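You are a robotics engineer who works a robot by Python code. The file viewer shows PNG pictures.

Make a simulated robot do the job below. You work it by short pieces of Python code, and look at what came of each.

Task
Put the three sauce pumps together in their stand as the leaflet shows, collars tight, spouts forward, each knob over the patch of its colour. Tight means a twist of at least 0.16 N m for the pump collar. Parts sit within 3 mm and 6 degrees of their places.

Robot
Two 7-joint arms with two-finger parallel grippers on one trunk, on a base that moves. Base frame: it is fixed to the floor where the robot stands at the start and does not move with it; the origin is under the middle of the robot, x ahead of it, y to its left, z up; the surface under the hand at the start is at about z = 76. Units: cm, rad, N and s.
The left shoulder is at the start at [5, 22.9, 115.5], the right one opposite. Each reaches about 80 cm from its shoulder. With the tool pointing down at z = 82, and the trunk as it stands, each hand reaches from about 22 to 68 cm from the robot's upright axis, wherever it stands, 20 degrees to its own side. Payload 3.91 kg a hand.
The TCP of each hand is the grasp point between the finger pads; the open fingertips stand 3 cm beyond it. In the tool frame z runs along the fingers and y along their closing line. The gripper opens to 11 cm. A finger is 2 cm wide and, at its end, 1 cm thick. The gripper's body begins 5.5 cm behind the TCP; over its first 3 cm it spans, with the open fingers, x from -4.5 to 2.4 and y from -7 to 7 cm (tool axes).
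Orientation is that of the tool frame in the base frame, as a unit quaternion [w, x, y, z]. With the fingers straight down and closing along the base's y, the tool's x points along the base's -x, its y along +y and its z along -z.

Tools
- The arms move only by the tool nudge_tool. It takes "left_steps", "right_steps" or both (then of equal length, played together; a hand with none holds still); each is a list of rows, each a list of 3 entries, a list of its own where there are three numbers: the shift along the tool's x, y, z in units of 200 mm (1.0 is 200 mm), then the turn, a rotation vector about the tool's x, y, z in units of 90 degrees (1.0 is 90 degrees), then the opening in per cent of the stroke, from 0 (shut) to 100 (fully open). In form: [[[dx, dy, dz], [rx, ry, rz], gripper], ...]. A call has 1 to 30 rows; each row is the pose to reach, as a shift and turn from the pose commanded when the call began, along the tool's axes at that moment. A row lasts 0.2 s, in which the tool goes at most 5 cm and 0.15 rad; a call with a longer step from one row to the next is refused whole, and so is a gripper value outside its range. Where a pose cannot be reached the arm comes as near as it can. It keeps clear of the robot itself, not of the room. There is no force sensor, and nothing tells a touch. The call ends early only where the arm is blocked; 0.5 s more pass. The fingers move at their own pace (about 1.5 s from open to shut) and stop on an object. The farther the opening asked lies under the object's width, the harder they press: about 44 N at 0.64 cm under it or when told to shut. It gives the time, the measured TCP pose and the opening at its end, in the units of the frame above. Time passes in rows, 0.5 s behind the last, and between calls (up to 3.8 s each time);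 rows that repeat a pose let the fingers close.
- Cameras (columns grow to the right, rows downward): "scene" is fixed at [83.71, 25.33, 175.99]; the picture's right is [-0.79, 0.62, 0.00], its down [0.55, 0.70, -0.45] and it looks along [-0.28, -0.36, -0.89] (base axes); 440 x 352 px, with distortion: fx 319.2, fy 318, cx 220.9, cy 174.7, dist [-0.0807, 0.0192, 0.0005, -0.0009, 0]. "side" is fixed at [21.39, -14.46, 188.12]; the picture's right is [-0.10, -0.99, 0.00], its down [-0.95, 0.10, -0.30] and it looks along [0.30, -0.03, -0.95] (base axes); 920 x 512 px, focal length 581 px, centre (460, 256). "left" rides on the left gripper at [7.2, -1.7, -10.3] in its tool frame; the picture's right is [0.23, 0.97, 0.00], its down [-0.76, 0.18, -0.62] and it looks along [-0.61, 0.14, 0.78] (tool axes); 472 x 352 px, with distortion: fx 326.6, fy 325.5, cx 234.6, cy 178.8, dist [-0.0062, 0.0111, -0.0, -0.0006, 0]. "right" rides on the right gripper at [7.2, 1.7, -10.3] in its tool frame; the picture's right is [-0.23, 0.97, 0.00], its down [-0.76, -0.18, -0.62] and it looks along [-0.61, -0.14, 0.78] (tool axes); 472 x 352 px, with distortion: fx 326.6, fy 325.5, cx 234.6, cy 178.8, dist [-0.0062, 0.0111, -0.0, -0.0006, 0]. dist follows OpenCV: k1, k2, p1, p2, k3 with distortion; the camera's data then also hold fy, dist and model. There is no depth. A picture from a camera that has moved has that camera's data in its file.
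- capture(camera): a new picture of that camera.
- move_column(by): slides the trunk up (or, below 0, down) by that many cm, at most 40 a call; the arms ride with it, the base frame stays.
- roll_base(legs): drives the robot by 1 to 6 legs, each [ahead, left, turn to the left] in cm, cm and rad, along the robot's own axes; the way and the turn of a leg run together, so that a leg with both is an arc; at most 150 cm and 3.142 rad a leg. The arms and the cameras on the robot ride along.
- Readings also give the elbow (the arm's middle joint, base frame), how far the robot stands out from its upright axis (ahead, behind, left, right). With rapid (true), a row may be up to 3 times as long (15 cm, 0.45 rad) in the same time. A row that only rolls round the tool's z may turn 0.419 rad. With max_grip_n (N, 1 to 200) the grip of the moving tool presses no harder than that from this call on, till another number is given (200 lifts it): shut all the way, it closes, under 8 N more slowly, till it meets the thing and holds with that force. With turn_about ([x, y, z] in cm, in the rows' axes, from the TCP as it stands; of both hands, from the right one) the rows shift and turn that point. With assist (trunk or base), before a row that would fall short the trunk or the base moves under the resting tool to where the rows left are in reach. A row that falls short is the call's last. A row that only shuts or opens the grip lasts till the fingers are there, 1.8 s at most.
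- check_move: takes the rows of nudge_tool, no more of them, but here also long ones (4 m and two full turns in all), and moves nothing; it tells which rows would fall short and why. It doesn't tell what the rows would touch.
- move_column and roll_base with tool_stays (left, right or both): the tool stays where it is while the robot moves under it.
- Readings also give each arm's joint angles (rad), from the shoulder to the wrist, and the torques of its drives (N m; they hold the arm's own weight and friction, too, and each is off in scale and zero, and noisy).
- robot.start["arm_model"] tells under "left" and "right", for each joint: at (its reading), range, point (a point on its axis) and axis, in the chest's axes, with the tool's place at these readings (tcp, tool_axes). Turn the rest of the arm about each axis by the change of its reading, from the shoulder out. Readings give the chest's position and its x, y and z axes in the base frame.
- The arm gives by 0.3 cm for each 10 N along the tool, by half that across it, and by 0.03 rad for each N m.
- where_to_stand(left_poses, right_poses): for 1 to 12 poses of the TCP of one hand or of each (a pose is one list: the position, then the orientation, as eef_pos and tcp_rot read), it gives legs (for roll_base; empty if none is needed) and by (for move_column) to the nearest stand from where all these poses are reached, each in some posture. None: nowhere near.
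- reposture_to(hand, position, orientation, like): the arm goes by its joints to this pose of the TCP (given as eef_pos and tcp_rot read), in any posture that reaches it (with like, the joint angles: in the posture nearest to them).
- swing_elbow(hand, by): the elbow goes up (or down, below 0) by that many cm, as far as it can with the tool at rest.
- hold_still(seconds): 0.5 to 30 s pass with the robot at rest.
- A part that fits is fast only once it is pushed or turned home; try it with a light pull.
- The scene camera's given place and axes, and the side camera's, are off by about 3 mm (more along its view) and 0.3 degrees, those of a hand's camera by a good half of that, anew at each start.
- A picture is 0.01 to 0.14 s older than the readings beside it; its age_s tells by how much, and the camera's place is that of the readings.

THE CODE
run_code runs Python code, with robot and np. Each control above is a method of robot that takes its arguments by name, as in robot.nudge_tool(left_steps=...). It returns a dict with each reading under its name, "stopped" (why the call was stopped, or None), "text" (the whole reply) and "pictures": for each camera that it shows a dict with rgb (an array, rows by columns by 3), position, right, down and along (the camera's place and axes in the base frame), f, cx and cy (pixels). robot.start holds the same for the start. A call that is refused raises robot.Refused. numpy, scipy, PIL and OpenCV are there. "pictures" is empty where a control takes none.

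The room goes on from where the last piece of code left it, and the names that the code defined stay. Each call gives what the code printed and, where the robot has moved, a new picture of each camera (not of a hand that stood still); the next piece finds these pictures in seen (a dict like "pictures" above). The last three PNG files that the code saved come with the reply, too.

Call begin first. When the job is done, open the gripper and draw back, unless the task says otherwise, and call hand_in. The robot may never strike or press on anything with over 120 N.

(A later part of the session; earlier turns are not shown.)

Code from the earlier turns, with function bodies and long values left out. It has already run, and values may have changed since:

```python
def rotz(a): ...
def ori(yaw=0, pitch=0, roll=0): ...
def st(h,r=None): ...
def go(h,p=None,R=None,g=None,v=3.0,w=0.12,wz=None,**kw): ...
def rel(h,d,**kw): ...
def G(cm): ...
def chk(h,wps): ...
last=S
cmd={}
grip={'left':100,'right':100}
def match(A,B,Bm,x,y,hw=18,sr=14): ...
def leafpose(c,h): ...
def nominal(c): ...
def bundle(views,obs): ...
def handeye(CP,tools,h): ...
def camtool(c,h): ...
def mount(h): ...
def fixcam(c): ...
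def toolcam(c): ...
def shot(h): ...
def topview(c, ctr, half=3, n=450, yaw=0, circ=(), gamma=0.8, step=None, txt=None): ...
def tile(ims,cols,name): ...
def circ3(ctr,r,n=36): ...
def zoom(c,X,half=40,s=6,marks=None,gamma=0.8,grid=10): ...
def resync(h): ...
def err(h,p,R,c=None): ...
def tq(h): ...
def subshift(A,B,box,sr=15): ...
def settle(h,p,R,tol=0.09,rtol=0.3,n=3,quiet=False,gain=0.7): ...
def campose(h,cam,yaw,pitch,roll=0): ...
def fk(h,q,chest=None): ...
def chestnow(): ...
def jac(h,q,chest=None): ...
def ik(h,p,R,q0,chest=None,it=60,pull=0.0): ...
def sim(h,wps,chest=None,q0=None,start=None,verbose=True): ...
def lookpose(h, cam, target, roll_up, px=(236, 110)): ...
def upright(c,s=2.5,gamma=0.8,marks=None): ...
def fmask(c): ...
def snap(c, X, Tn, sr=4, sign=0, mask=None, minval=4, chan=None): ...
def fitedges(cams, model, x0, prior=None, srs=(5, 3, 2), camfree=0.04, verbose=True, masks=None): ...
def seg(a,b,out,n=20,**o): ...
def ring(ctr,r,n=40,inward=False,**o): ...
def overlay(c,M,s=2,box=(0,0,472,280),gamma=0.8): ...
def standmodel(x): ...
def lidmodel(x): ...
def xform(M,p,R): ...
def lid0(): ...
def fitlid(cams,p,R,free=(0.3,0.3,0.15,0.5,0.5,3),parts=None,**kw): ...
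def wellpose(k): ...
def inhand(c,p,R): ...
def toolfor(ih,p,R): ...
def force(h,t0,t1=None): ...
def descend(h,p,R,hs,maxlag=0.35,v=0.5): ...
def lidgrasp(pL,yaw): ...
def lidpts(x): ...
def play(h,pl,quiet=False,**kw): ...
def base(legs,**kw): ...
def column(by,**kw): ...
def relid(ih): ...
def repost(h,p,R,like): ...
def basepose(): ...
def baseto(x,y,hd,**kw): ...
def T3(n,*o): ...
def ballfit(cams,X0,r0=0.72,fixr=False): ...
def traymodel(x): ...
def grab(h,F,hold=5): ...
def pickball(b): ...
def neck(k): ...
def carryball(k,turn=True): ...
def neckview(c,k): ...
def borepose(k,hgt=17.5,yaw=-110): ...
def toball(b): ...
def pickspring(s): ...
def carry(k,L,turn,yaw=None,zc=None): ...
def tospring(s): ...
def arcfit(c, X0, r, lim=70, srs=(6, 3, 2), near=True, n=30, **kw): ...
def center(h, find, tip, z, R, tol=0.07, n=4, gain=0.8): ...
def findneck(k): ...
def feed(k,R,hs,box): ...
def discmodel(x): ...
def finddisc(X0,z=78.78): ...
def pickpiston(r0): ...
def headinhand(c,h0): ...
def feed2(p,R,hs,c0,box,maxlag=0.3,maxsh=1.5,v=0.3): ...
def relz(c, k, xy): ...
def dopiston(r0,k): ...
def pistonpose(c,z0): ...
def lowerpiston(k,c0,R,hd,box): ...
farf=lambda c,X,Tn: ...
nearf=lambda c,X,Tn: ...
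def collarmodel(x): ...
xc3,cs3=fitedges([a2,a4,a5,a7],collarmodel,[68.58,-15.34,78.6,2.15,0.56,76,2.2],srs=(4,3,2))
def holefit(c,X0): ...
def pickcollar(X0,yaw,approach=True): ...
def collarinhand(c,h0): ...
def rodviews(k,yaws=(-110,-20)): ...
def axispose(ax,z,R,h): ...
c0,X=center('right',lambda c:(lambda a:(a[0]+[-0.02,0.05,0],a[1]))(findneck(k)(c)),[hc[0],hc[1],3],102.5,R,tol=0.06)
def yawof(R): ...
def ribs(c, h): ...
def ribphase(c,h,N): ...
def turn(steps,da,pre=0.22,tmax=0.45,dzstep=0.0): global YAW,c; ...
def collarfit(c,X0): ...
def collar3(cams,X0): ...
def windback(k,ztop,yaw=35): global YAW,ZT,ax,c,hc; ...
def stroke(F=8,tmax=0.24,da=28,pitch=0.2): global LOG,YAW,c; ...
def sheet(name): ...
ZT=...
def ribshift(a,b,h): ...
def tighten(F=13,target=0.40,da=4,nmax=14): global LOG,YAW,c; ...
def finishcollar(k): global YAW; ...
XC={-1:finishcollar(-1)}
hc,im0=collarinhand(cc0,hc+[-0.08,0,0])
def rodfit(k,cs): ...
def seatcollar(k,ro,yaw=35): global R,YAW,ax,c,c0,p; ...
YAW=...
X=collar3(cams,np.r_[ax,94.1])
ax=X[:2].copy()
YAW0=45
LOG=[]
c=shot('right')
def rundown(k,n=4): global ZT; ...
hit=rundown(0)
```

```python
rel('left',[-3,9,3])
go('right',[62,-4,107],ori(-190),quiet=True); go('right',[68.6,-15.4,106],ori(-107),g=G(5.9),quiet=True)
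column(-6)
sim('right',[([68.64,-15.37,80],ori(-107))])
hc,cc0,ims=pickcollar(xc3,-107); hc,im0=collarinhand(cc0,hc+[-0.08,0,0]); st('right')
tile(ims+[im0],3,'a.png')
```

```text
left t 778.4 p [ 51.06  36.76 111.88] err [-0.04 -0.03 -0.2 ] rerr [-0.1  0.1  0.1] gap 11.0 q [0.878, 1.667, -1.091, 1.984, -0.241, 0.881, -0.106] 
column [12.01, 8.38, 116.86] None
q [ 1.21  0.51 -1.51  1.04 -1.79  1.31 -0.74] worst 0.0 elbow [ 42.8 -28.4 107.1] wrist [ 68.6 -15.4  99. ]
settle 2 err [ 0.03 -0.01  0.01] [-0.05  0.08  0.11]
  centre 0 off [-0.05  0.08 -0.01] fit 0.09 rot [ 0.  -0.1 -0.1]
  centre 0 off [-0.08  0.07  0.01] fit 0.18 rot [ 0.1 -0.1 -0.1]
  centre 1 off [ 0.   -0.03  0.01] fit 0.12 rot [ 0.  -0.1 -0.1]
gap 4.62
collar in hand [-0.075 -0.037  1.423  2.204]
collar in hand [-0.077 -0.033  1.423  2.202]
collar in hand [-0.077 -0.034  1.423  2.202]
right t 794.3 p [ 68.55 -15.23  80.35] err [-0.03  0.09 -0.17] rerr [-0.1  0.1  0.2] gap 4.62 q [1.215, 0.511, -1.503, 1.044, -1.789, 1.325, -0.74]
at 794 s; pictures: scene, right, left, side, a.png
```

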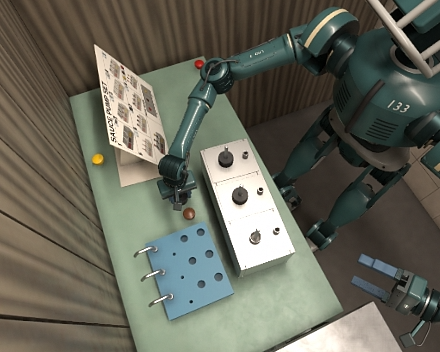

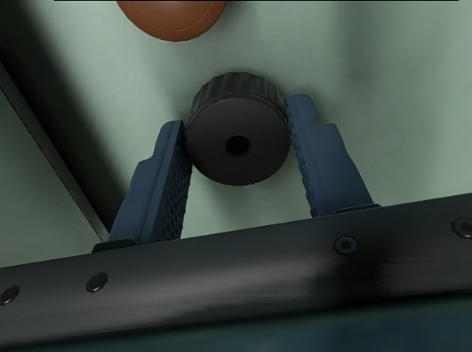

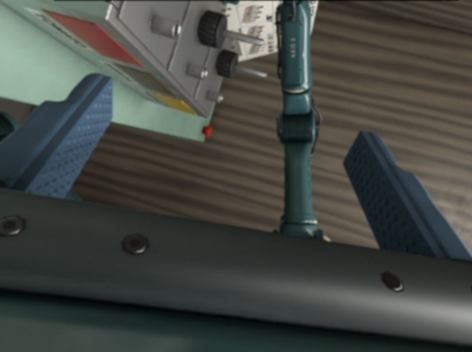

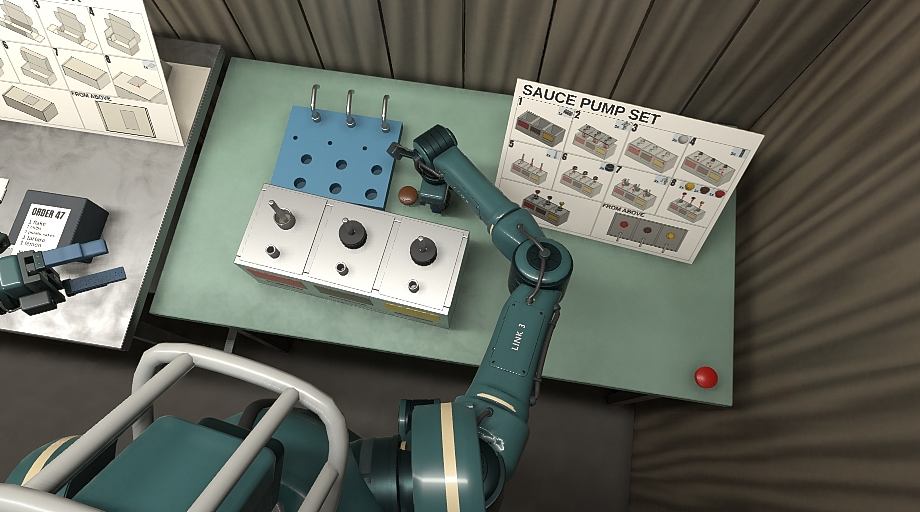

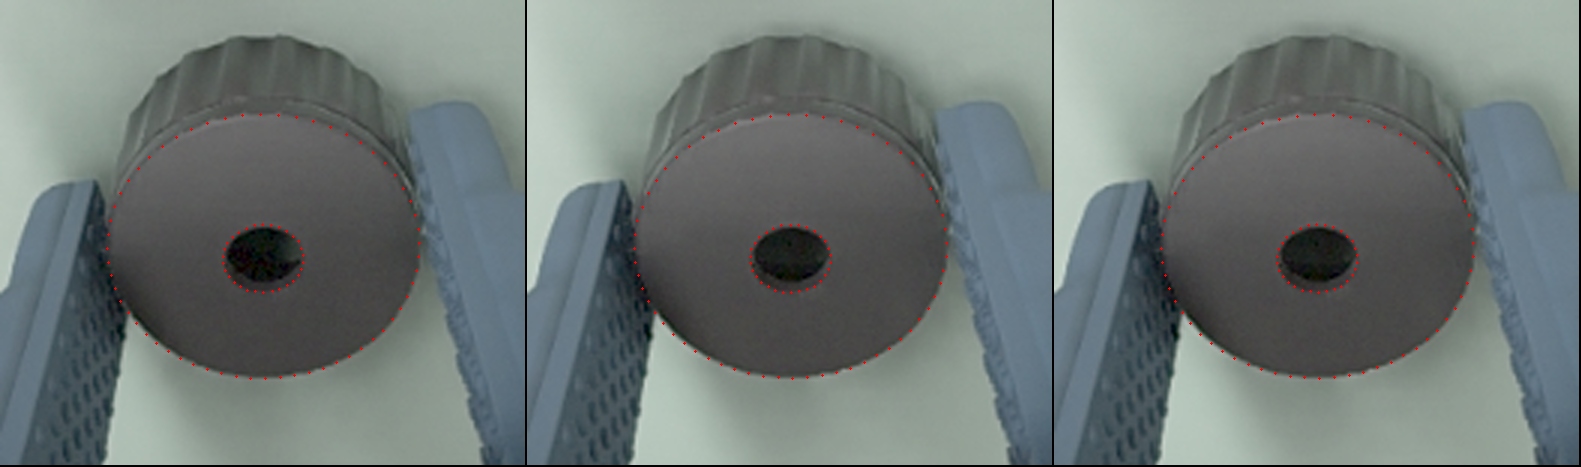

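```python
import inspect
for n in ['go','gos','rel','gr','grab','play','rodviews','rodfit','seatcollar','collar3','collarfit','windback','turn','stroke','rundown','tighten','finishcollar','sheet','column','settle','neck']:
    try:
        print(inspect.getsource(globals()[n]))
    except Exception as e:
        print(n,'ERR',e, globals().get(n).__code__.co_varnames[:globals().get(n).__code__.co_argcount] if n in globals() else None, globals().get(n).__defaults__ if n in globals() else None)
st()
print(hc, cmd, grip)
```

```text
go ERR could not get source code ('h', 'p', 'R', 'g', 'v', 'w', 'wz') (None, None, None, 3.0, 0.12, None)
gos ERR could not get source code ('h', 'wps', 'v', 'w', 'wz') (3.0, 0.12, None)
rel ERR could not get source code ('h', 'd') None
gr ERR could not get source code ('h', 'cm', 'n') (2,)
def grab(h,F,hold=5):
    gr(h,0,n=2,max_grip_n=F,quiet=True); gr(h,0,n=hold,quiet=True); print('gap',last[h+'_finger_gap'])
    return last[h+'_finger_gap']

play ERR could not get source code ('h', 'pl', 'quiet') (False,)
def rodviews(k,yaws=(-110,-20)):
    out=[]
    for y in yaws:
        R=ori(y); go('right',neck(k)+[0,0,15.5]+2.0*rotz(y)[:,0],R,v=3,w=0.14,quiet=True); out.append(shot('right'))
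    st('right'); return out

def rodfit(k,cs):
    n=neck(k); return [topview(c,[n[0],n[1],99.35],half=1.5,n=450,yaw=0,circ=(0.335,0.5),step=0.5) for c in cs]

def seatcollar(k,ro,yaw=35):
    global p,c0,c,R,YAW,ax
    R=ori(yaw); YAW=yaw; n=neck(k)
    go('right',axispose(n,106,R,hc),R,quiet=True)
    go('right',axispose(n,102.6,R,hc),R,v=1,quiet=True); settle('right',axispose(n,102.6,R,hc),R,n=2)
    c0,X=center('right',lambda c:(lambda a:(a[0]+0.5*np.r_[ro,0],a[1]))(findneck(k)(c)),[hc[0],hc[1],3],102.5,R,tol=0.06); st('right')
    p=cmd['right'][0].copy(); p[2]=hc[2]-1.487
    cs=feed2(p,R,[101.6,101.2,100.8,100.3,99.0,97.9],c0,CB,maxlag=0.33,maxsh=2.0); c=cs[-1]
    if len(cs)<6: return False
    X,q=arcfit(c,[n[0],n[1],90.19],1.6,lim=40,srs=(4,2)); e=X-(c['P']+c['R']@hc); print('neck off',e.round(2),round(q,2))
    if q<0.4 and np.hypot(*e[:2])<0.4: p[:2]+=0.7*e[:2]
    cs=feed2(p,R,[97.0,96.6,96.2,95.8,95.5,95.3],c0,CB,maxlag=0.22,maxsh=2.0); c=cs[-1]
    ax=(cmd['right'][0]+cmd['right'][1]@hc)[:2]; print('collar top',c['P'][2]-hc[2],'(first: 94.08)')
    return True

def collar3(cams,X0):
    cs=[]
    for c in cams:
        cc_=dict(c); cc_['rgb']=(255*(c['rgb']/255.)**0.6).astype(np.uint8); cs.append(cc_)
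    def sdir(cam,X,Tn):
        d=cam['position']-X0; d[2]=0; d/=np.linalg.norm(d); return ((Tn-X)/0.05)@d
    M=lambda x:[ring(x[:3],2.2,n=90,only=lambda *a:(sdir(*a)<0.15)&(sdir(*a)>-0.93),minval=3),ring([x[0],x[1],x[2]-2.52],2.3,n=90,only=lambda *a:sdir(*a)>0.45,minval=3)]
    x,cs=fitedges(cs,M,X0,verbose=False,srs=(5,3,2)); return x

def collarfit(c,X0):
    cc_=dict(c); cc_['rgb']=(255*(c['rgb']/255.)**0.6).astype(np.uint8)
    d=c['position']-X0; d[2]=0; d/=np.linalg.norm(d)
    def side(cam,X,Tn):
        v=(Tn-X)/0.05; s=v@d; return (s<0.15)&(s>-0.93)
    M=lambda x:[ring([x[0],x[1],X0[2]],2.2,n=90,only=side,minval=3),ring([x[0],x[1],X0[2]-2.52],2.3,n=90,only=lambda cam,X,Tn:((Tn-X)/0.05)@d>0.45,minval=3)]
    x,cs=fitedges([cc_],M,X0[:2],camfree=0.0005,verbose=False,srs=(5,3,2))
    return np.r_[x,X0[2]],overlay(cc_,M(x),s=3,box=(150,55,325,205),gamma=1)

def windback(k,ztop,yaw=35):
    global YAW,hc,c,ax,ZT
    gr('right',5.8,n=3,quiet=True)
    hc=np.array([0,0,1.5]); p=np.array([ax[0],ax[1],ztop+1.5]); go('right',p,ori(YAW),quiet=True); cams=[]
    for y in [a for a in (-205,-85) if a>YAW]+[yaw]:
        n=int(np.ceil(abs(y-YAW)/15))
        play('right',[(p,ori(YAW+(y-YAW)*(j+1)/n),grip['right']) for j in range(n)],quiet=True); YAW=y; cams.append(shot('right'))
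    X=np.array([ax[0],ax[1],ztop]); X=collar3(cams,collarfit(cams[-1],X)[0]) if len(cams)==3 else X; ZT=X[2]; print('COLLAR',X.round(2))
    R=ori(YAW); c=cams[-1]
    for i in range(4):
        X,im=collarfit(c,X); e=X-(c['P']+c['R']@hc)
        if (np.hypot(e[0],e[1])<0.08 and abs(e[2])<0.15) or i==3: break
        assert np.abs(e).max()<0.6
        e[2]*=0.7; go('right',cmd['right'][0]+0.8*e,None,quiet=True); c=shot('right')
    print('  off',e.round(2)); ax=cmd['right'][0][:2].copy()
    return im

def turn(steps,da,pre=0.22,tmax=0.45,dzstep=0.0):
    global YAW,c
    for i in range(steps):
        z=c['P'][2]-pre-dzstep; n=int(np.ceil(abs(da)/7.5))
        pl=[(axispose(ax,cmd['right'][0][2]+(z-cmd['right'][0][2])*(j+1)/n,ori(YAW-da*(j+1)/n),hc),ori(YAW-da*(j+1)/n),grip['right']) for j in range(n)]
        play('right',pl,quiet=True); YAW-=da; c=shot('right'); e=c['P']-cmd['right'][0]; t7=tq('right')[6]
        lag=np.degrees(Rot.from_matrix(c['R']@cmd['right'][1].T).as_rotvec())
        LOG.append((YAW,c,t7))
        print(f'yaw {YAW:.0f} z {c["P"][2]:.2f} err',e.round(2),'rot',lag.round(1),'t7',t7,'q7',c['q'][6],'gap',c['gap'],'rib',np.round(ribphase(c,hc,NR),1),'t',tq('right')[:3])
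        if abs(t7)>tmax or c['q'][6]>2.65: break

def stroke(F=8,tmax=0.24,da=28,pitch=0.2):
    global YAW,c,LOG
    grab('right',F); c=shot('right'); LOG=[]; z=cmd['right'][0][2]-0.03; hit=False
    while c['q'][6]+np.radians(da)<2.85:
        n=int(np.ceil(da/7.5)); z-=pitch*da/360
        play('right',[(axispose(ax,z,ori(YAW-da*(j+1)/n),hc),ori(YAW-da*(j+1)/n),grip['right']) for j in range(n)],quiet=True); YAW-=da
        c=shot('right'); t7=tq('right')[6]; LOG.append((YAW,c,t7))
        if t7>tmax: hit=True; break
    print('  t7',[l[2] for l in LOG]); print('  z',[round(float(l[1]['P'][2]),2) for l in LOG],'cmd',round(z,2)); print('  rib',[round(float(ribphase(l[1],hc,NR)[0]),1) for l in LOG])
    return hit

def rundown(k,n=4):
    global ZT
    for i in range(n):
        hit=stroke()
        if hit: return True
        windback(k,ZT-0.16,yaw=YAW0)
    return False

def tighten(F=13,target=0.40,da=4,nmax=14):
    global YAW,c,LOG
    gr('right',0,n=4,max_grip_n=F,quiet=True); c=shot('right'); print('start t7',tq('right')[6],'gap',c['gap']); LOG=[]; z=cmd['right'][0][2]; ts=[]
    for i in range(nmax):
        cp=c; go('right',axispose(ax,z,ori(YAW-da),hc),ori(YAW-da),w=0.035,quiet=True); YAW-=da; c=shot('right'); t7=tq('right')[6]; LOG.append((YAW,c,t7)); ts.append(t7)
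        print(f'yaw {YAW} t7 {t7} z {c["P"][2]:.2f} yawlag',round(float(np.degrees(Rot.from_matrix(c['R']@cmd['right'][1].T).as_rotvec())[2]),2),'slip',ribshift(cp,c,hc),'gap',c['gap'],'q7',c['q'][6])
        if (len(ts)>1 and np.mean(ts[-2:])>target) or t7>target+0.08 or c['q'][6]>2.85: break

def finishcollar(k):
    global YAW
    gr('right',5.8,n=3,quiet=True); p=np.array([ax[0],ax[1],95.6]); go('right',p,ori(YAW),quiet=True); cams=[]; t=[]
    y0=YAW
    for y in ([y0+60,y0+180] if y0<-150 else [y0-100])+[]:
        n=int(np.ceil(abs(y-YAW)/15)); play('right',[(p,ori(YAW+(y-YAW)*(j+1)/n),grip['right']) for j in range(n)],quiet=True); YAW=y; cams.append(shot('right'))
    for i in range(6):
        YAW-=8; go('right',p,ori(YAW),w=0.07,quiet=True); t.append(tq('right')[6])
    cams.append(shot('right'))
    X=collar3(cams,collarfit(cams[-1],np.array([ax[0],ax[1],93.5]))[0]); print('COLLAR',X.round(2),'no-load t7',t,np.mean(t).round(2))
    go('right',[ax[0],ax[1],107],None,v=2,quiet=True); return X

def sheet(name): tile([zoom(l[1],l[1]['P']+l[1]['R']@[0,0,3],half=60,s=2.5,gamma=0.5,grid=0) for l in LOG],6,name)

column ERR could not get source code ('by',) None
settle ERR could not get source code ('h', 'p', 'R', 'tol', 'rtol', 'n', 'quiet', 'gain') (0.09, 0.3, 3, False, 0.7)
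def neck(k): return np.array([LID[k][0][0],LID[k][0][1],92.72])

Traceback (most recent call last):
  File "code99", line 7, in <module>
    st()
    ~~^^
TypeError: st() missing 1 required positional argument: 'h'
at 794 s; pictures: none, as the robot has not moved
```

```python
st('right'); print(hc, cmd, grip)
go('right',cmd['right'][0]+[0,0,3],None,v=1,quiet=True); cA=shot('right'); print(cA['gap'])
go('right',[cmd['right'][0][0],cmd['right'][0][1],103.5],None,v=2.5,quiet=True); st('right')
column(5); st('right'); st('left')
cB=shot('right')
tile([zoom(x,x['P']+x['R']@[0,0,3],half=70,s=3,gamma=0.6) for x in (cA,cB)],2,'a.png')
```

```text
right t 794.3 p [ 68.55 -15.23  80.35] err [-0.03  0.09 -0.17] rerr [-0.1  0.1  0.2] gap 4.62 q [1.215, 0.511, -1.503, 1.044, -1.789, 1.325, -0.74] 
[-0.077 -0.034  1.423] {'left': (array([ 51.12,  36.67, 105.84]), array([[ 0.956,  0.027,  0.292],
       [ 0.286, -0.301, -0.91 ],
       [ 0.063,  0.953, -0.296]])), 'right': (array([ 68.576, -15.32 ,  80.517]), array([[ 0.292,  0.956, -0.   ],
       [ 0.956, -0.292, -0.   ],
       [-0.   ,  0.   , -1.   ]]))} {'left': 100, 'right': 0}
4.62
right t 797.2 p [ 68.62 -15.49 103.56] err [ 0.04 -0.17  0.06] rerr [ 0.  -0.   0.2] gap 4.62 q [1.574, 0.59, -1.381, 1.216, -1.635, 1.752, -0.668] 
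column [12.01, 8.31, 121.52] None
right t 798.4 p [ 68.66 -15.48 108.56] err [0. 0. 0.] rerr [0. 0. 0.] gap 4.62 q [1.588, 0.59, -1.396, 1.215, -1.621, 1.751, -0.667] 
left t 798.4 p [ 51.04  36.77 110.78] err [0. 0. 0.] rerr [0. 0. 0.] gap 11.0 q [0.871, 1.663, -1.084, 1.981, -0.241, 0.883, -0.105]
at 798 s; pictures: scene, right, left, side, a.png
```

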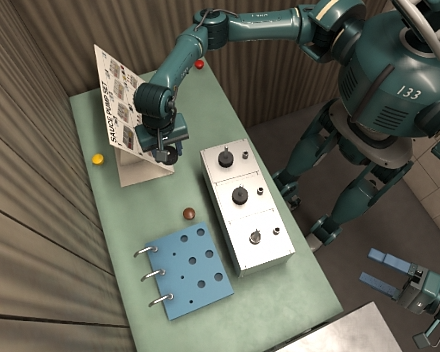

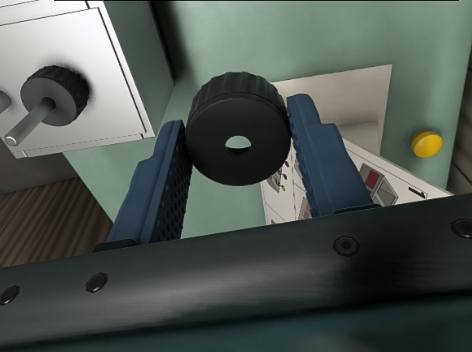

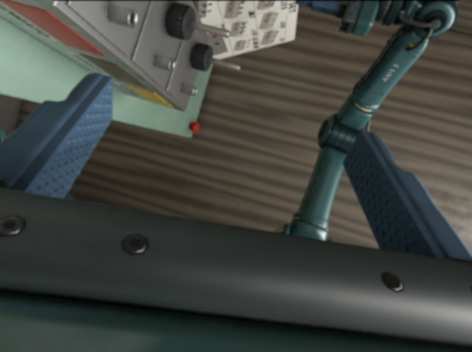

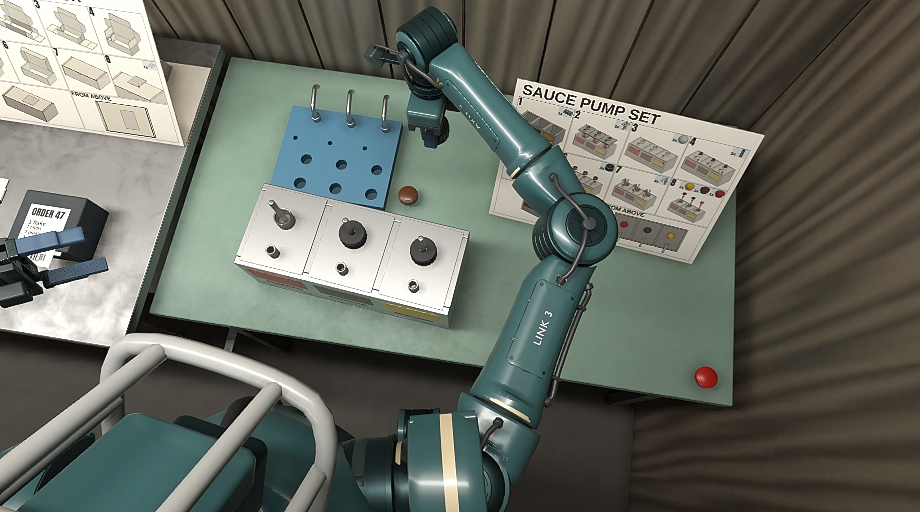

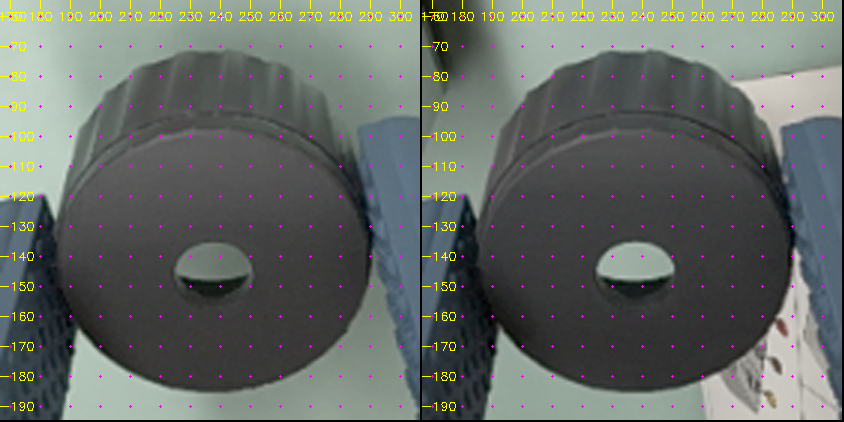

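```python
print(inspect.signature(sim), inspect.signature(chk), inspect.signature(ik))
k=1
for y in (-110,-20,35,45):
    R=ori(y); 
    try: print(y, chk('right',neck(k)+[0,0,15.5]+2.0*rotz(y)[:,0],R))
    except Exception as e: print('e',e)
```

```text
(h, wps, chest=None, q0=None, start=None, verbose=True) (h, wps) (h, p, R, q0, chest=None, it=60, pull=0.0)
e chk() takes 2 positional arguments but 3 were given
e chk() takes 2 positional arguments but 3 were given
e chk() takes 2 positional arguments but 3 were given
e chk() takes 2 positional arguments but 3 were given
at 798 s; pictures: none, as the robot has not moved
```

```python
wps=[(neck(1)+[0,0,15.5]+2.0*rotz(y)[:,0],ori(y)) for y in (-110,-20)]+[(neck(1)+[0,0,13],ori(35)),(neck(1)+[0,0,3],ori(45))]
print(chk('right',wps))
sim('right',wps)
```

```text
every row is in reach
{'stopped': None, 'text': 'every row is in reach', 'every row is in reach': '', 'pictures': {}}
q [ 1.59  0.1  -1.41  1.29 -1.6   1.73 -0.04] worst 0.0 elbow [ 47.7 -16.1 122.4] wrist [ 60.7  10.6 127.2]
q [ 1.61  0.01 -1.43  1.11 -1.6   1.72 -1.71] worst 0.02 elbow [ 47.7 -13.5 122.9] wrist [ 63.3  11.8 127.2]
q [ 1.57  0.03 -1.46  1.21 -1.61  1.68 -2.59] worst 0.02 elbow [ 47.8 -14.1 121.6] wrist [ 61.4  12.5 124.7]
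q [ 1.41  0.03 -1.56  1.19 -1.72  1.52 -2.78] worst 0.0 elbow [ 47.4 -14.  116.6] wrist [ 61.4  12.5 114.7]
at 798 s; pictures: scene, side
```

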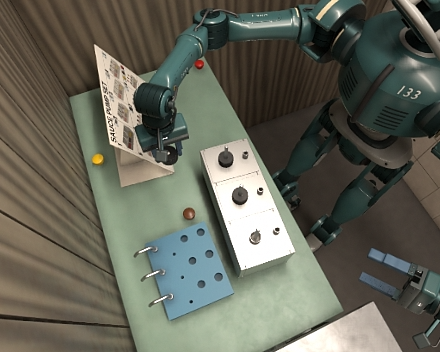

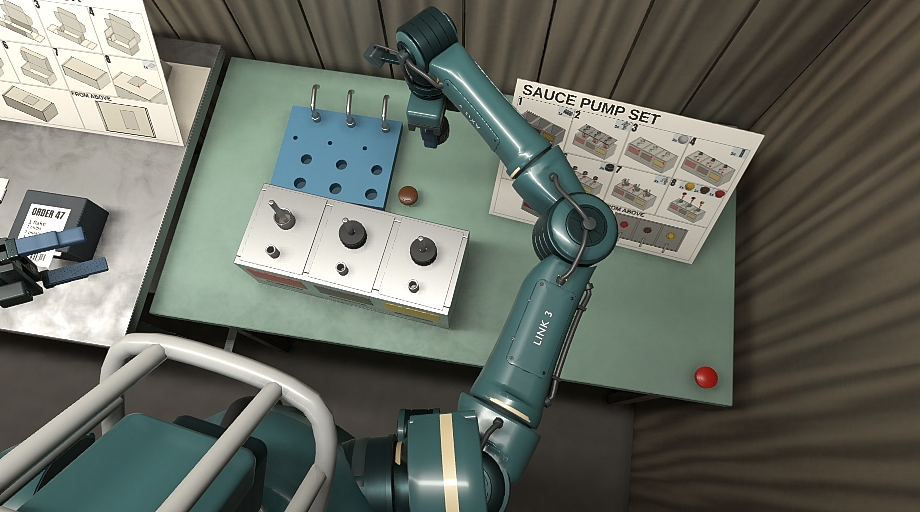

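```python
k=1; RV=rodviews(1); tile(rodfit(1,RV),2,'a.png')
```

```text
right t 803.5 p [ 63.41  11.85 108.2 ] err [ 0.1   0.05 -0.02] rerr [-0.2 -0.2 -0. ] gap 4.62 q [1.613, 0.014, -1.436, 1.112, -1.599, 1.71, -1.707]
at 804 s; pictures: scene, right, side, a.png
```

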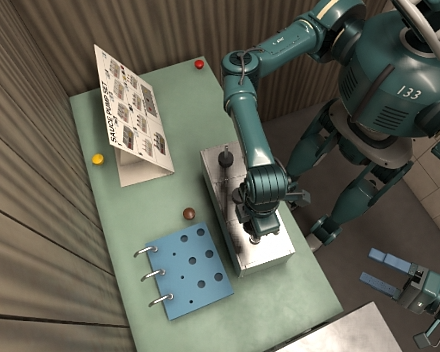

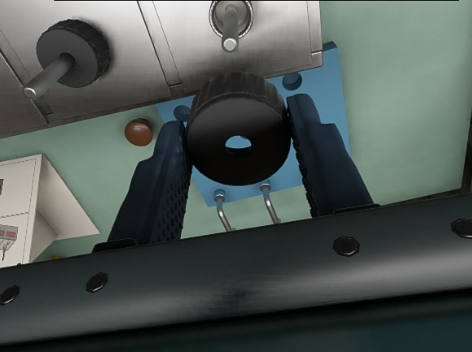

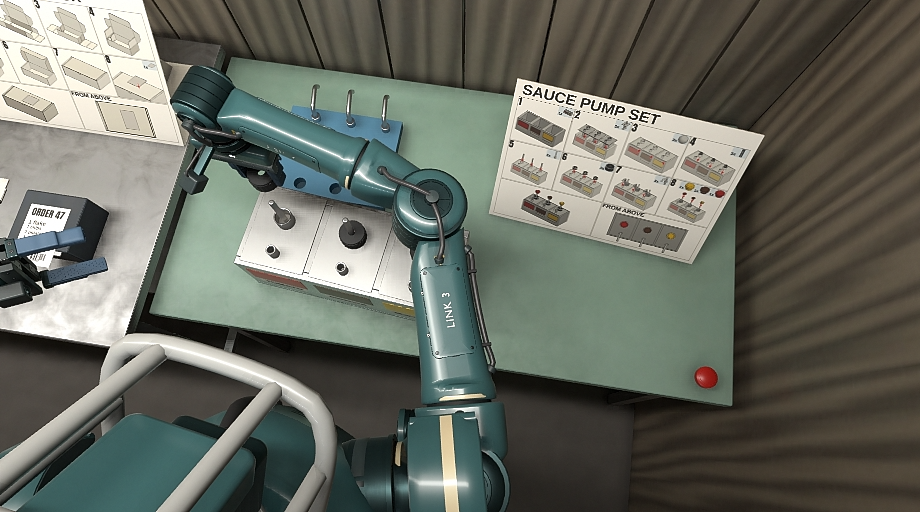

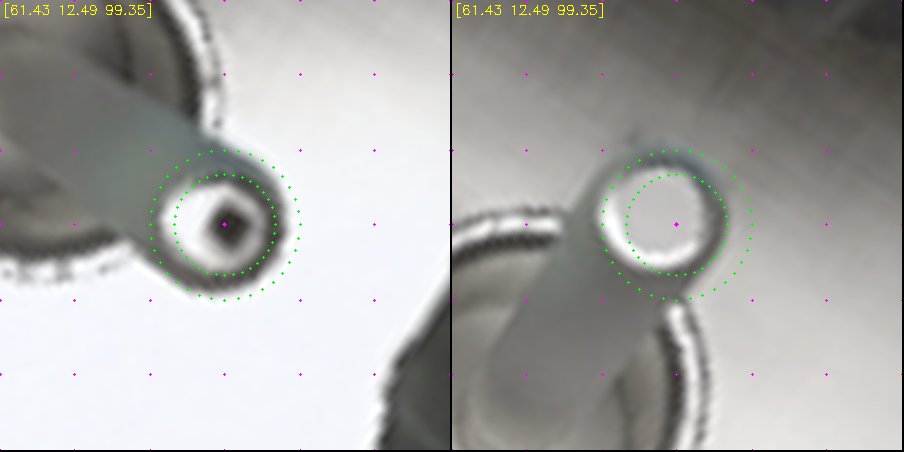

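```python
ok=seatcollar(1,[0.04,0.11]); print(ok); st('right')
tile([zoom(x,x['P']+x['R']@[0,0,3],half=80,s=3,gamma=0.6) for x in (c0,c)],2,'a.png')
```

```text
settle 2 err [-0.05  0.05 -0.04] [-0.14 -0.27 -0.11]
  centre 0 off [ 0.17  0.12 -0.06] fit 0.04 rot [0.1 0.3 0.1]
  centre 1 off [ 0.02  0.08 -0.11] fit 0.07 rot [0.1 0.3 0.1]
  centre 2 off [-0.08 -0.    0.06] fit 0.04 rot [0.2 0.3 0.1]
  centre 3 off [ 0.11 -0.11 -0.05] fit 0.1 rot [0.1 0.3 0.2]
  centre 4 off [-0.06  0.    0.05] fit 0.04 rot [0.1 0.3 0.1]
right t 809.9 p [ 61.61  12.64 102.46] err [ 0.09  0.1  -0.06] rerr [-0.1 -0.3 -0.2] gap 4.62 q [1.525, 0.031, -1.503, 1.21, -1.642, 1.616, -2.59] 
+101.60 z 101.42 err [-0.04  0.09 -0.12] F [-0.  -0.2  0.7] shift [0.  0.1] gap 4.62
+101.20 z 100.96 err [-0.02  0.09 -0.18] F [ 0.3 -0.6  0.1] shift [0.  0.1] gap 4.62
+100.80 z 100.72 err [-0.02  0.05 -0.02] F [-0.1 -0.2  0.5] shift [0.  0.1] gap 4.62
+100.30 z 100.15 err [-0.01  0.2  -0.09] F [ 0.2 -0.9  0.8] shift [0.  0.1] gap 4.62
+99.00 z 98.96 err [-0.01  0.12  0.02] F [ 0.7 -1.1  1.1] shift [0.  0.1] gap 4.62
+97.90 z 97.77 err [ 0.04  0.08 -0.07] F [ 0.5 -0.8  1.1] shift [0.1 0.1] gap 4.62
neck off [-0.18 -0.02 -6.16] 0.05
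+97.00 z 96.98 err [-0.07  0.14  0.04] F [-0.3 -0.1  0.2] shift [0.1 0.2] gap 4.62
+96.60 z 96.56 err [-0.02  0.11  0.03] F [-0.4 -1.4 -0.2] shift [0.1 0.1] gap 4.62
+96.20 z 96.24 err [0.05 0.13 0.1 ] F [-1.1 -1.2  0.7] shift [0.2 0.1] gap 4.62
+95.80 z 95.84 err [0.08 0.17 0.11] F [-1.3 -0.9  0.1] shift [0.2 0.1] gap 4.62
+95.50 z 95.53 err [0.05 0.12 0.09] F [-1.6 -0.9  2. ] shift [0.2 0.3] gap 4.63
+95.30 z 95.53 err [0.05 0.11 0.29] F [-1.3 -1.2  7.1] shift [0.2 0.3] gap 4.61
collar top 94.1062084280449 (first: 94.08)
True
right t 820.1 p [61.49 12.63 95.54] err [0.1 0.1 0.3] rerr [ 0.1 -0.4 -0.1] gap 4.61 q [1.417, 0.026, -1.576, 1.183, -1.716, 1.501, -2.602]
at 820 s; pictures: scene, right, side, a.png
```

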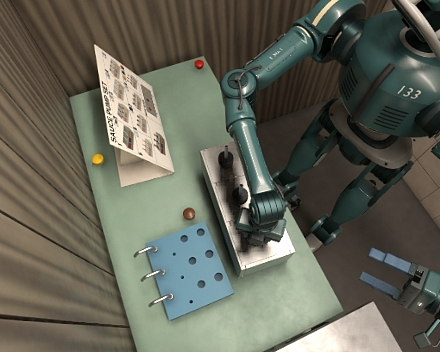

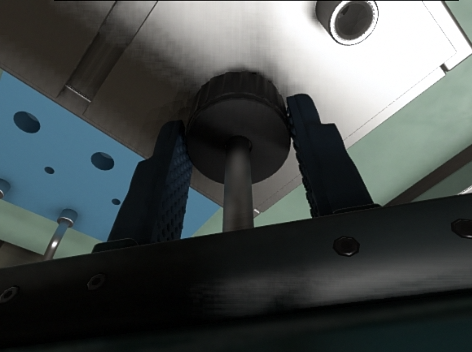

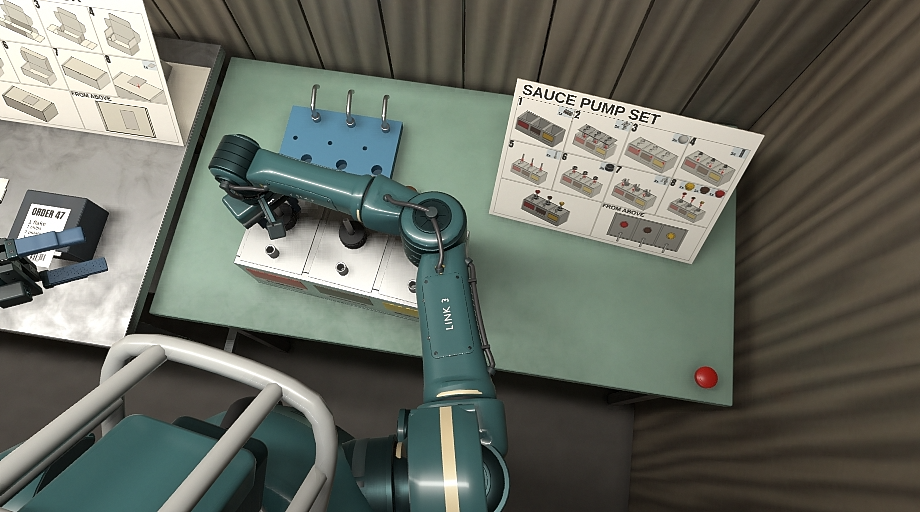

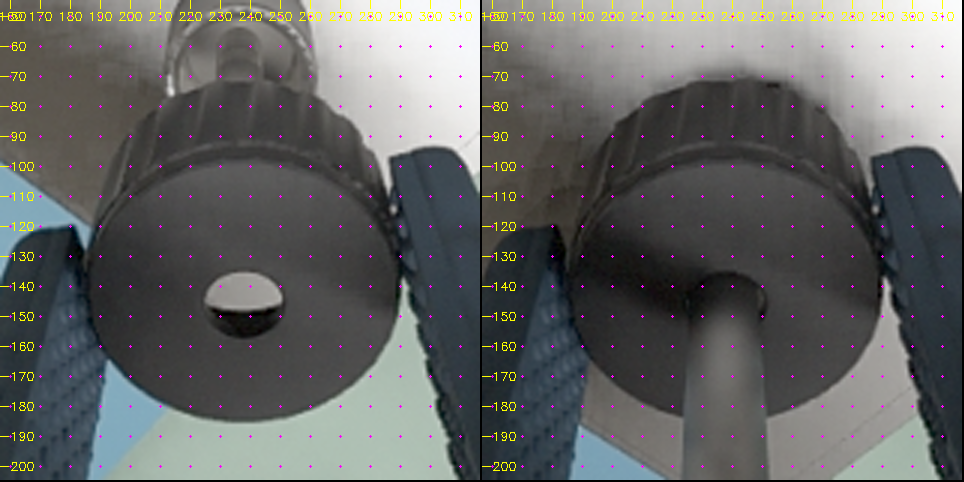

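```python
LOG=[]; YAW0=45; print(ax, YAW)
turn(11,28,pre=0.2,tmax=0.25); sheet('a.png')
```

```text
[61.475 12.545] 35
yaw 7 z 95.53 err [0.01 0.12 0.2 ] rot [-0.1 -0.3  0.3] t7 0.23 q7 -2.121 gap 4.61 rib [-2.6  2.4] t [12.45, -0.31, 6.13]
yaw -21 z 95.48 err [0.02 0.13 0.15] rot [-0.2 -0.4  0.3] t7 0.15 q7 -1.635 gap 4.61 rib [-2.7  1.5] t [12.04, -1.88, 6.2]
yaw -49 z 95.47 err [-0.03  0.13  0.19] rot [-0.4 -0.2  0.3] t7 0.11 q7 -1.152 gap 4.61 rib [-2.6  1.7] t [12.44, -0.86, 6.26]
yaw -77 z 95.40 err [-0.01  0.09  0.14] rot [-0.4 -0.2  0.3] t7 0.06 q7 -0.667 gap 4.61 rib [-2.3  1.2] t [12.45, -1.29, 6.75]
yaw -105 z 95.40 err [-0.04  0.1   0.19] rot [-0.2 -0.2 -0.1] t7 0.08 q7 -0.182 gap 4.61 rib [-2.3  1.3] t [12.41, -0.83, 6.57]
yaw -133 z 95.35 err [-0.03  0.17  0.16] rot [-0.4  0.  -0. ] t7 0.08 q7 0.298 gap 4.61 rib [-2.5  1.8] t [13.52, -1.9, 6.65]
yaw -161 z 95.35 err [-0.01  0.19  0.19] rot [-0.1 -0.1  0.2] t7 0.06 q7 0.78 gap 4.61 rib [-2.4  1.9] t [12.31, -1.12, 6.02]
yaw -189 z 95.43 err [-0.07  0.14  0.28] rot [ 0.2 -0.2  0.2] t7 0.01 q7 1.253 gap 4.61 rib [-2.6  2.6] t [12.0, 0.53, 5.79]
yaw -217 z 95.40 err [-0.02  0.16  0.17] rot [-0.3 -0.2  0.3] t7 0.09 q7 1.73 gap 4.61 rib [-2.6  3.5] t [12.83, -1.65, 6.28]
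yaw -245 z 95.35 err [-0.04  0.1   0.15] rot [-0.3 -0.3  0.1] t7 0.04 q7 2.208 gap 4.61 rib [-2.6  3.6] t [11.88, -1.85, 5.56]
yaw -273 z 95.33 err [0.03 0.14 0.17] rot [-0.3 -0.3  0.2] t7 0.02 q7 2.683 gap 4.61 rib [-2.6  4.7] t [11.88, -1.47, 5.42]
at 833 s; pictures: scene, right, side, a.png
```

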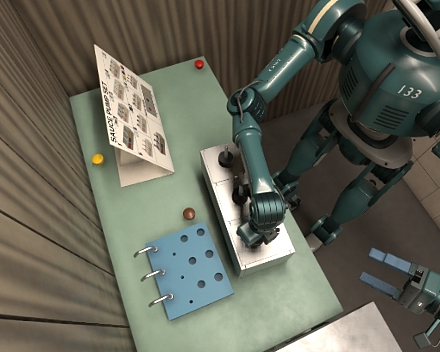

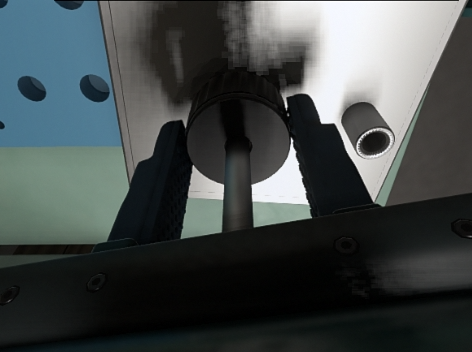

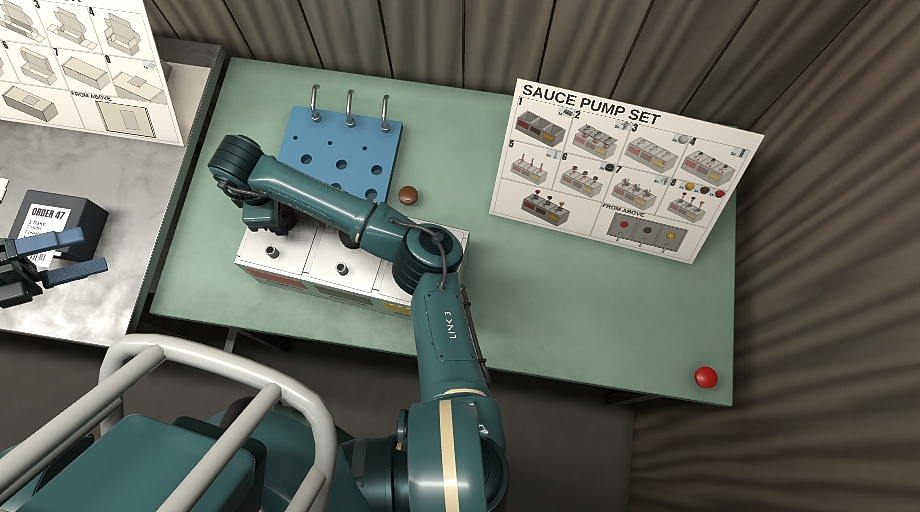

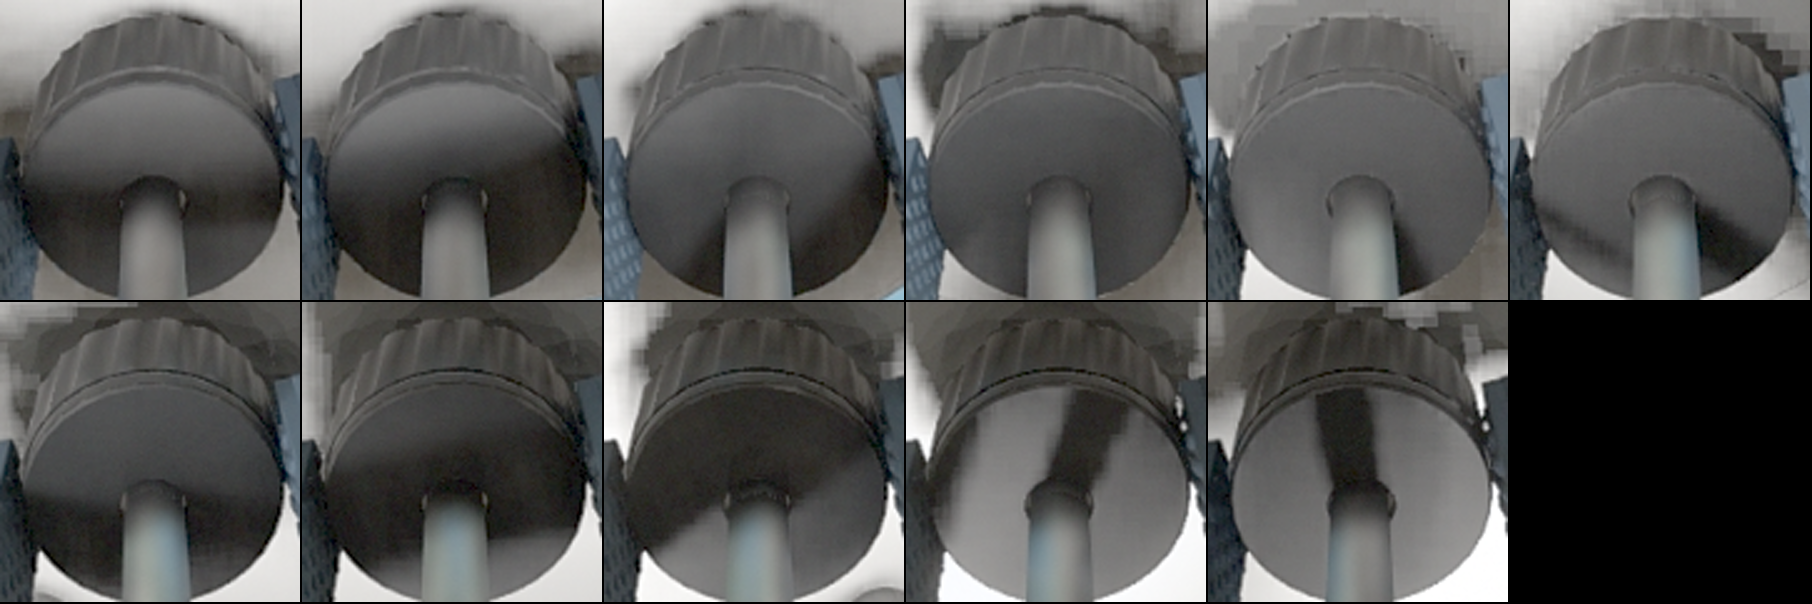

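```python
go('right',cmd['right'][0]+[0,0,0.15],None,quiet=True)
ax=(c['P']+c['R']@hc)[:2]-[0,0.1]; print(ax)
im=windback(1,93.93,yaw=YAW0); print(last['right_joint_angles'] if 'right_joint_angles' in last else c['q'])
hit=stroke(); print(hit); sheet('a.png')
```

```text
[61.512 12.58 ]
COLLAR [61.5  12.7  93.87]
  off [-0.03 -0.04  0.02]
[1.414, 0.023, -1.581, 1.175, -1.712, 1.494, -2.782]
gap 4.52
  t7 [0.08, 0.08, 0.05, 0.2, 0.1, 0.06, 0.11, 0.11, 0.06, 0.07, 0.03]
  z [95.35, 95.38, 95.41, 95.37, 95.36, 95.43, 95.41, 95.34, 95.33, 95.37, 95.31] cmd 95.2
  rib [-1.3, -1.2, -1.3, -1.4, -1.3, -1.5, -1.3, -1.9, -2.6, -3.2, -4.0]
False
at 856 s; pictures: scene, right, side, a.png
```

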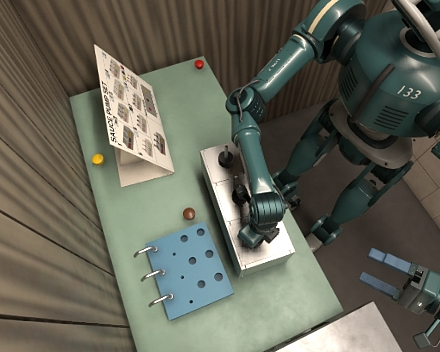

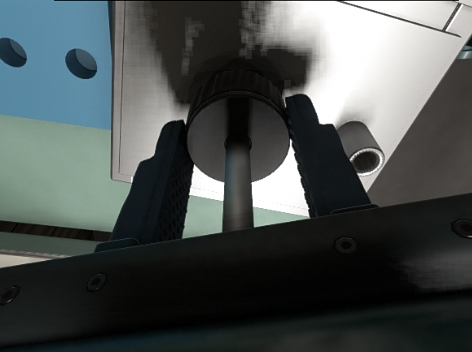

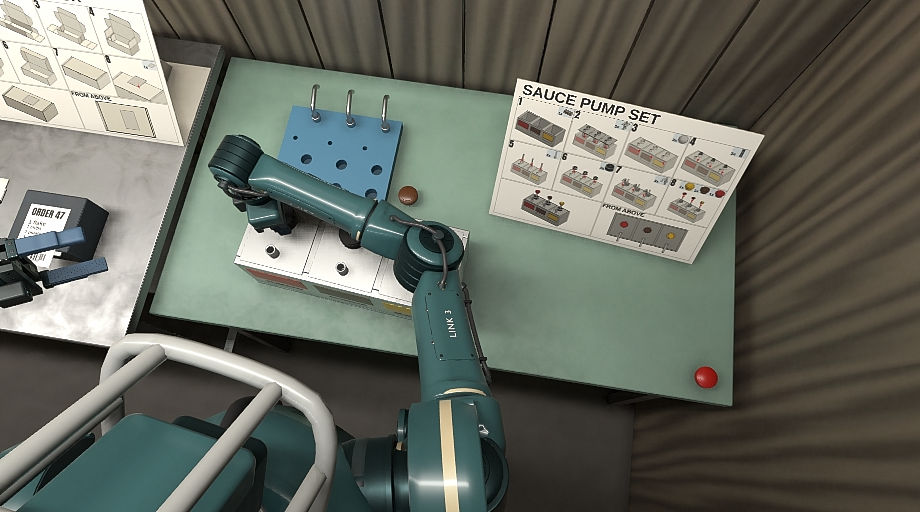

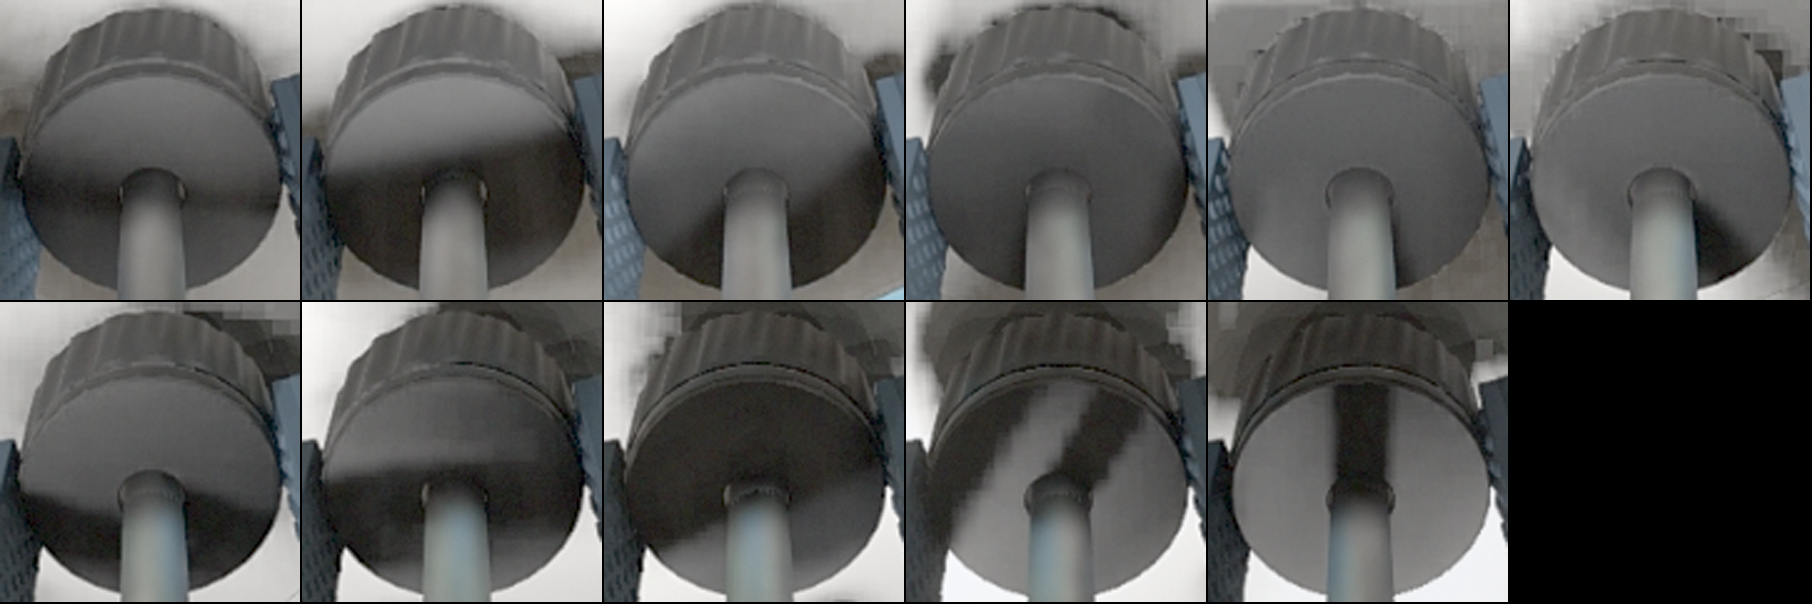

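```python
windback(1,ZT-0.16,yaw=YAW0); hit=rundown(1,n=3); print(hit,YAW); sheet('a.png')
```

```text
COLLAR [61.47 12.56 93.72]
  off [ 0.02 -0.01  0.08]
gap 4.63
  t7 [0.05, 0.07, 0.07, -0.01, 0.07, 0.08, 0.1, 0.17, 0.05, 0.15, 0.07]
  z [95.16, 95.11, 95.03, 95.1, 95.11, 95.13, 95.12, 95.06, 95.07, 95.0, 94.99] cmd 95.08
  rib [-1.9, -1.8, -2.0, -1.9, -2.0, -1.9, -1.8, -1.9, -2.2, -2.3, -2.1]
COLLAR [61.45 12.66 93.63]
  off [-0.01 -0.03  0.02]
gap 4.56
  t7 [0.14, 0.11, 0.07, 0.03, 0.12, 0.37]
  z [95.03, 95.04, 95.06, 94.98, 94.99, 94.92] cmd 94.94
  rib [-1.0, -1.7, -2.5, -2.9, -4.2, 1.4]
True -123
at 897 s; pictures: scene, right, side, a.png
```

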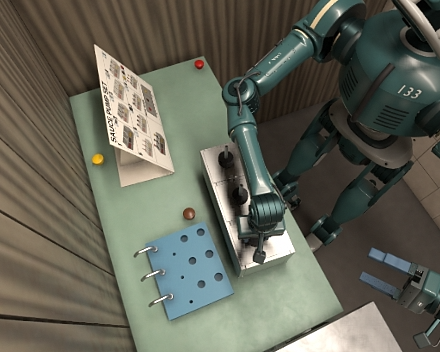

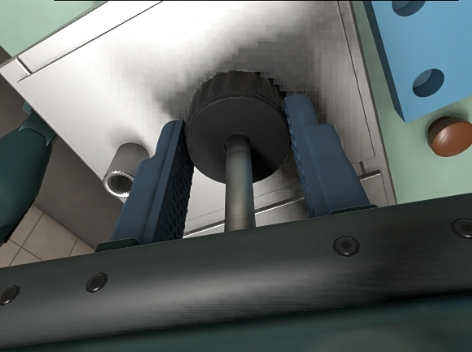

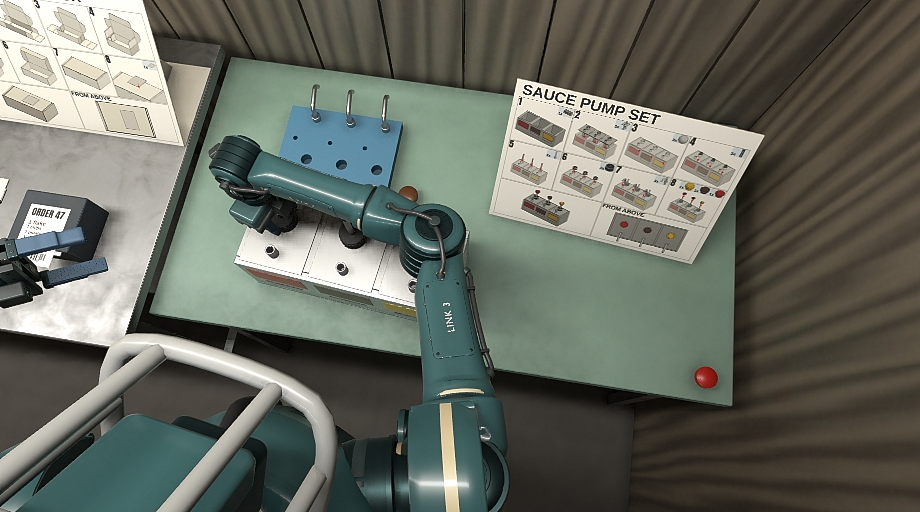

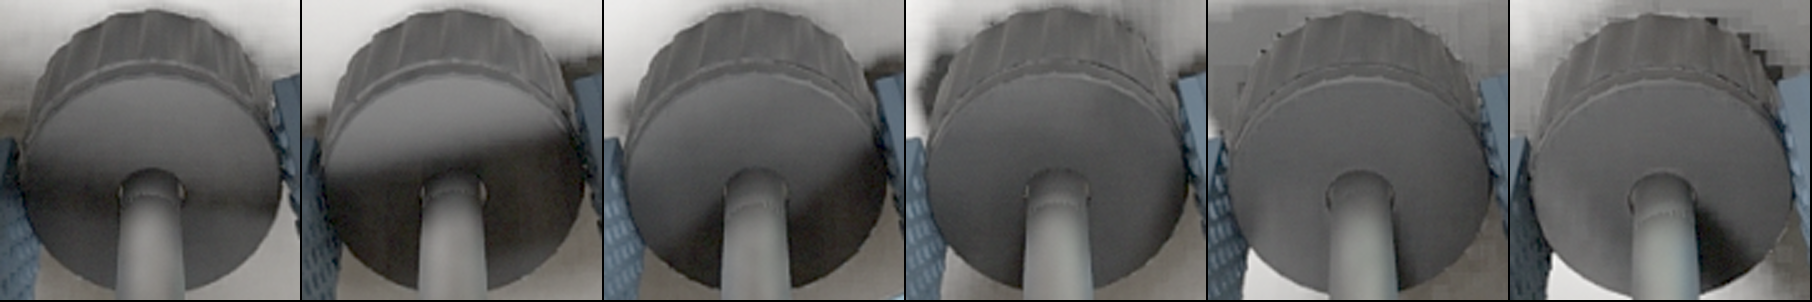

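```python
tighten(F=13,target=0.40,nmax=6)
```

```text
start t7 0.25 gap 4.41
yaw -127 t7 0.53 z 94.87 yawlag 0.77 slip (-0.25, np.float64(0.99)) gap 4.42 q7 0.178
at 899 s; pictures: scene, right, side
```

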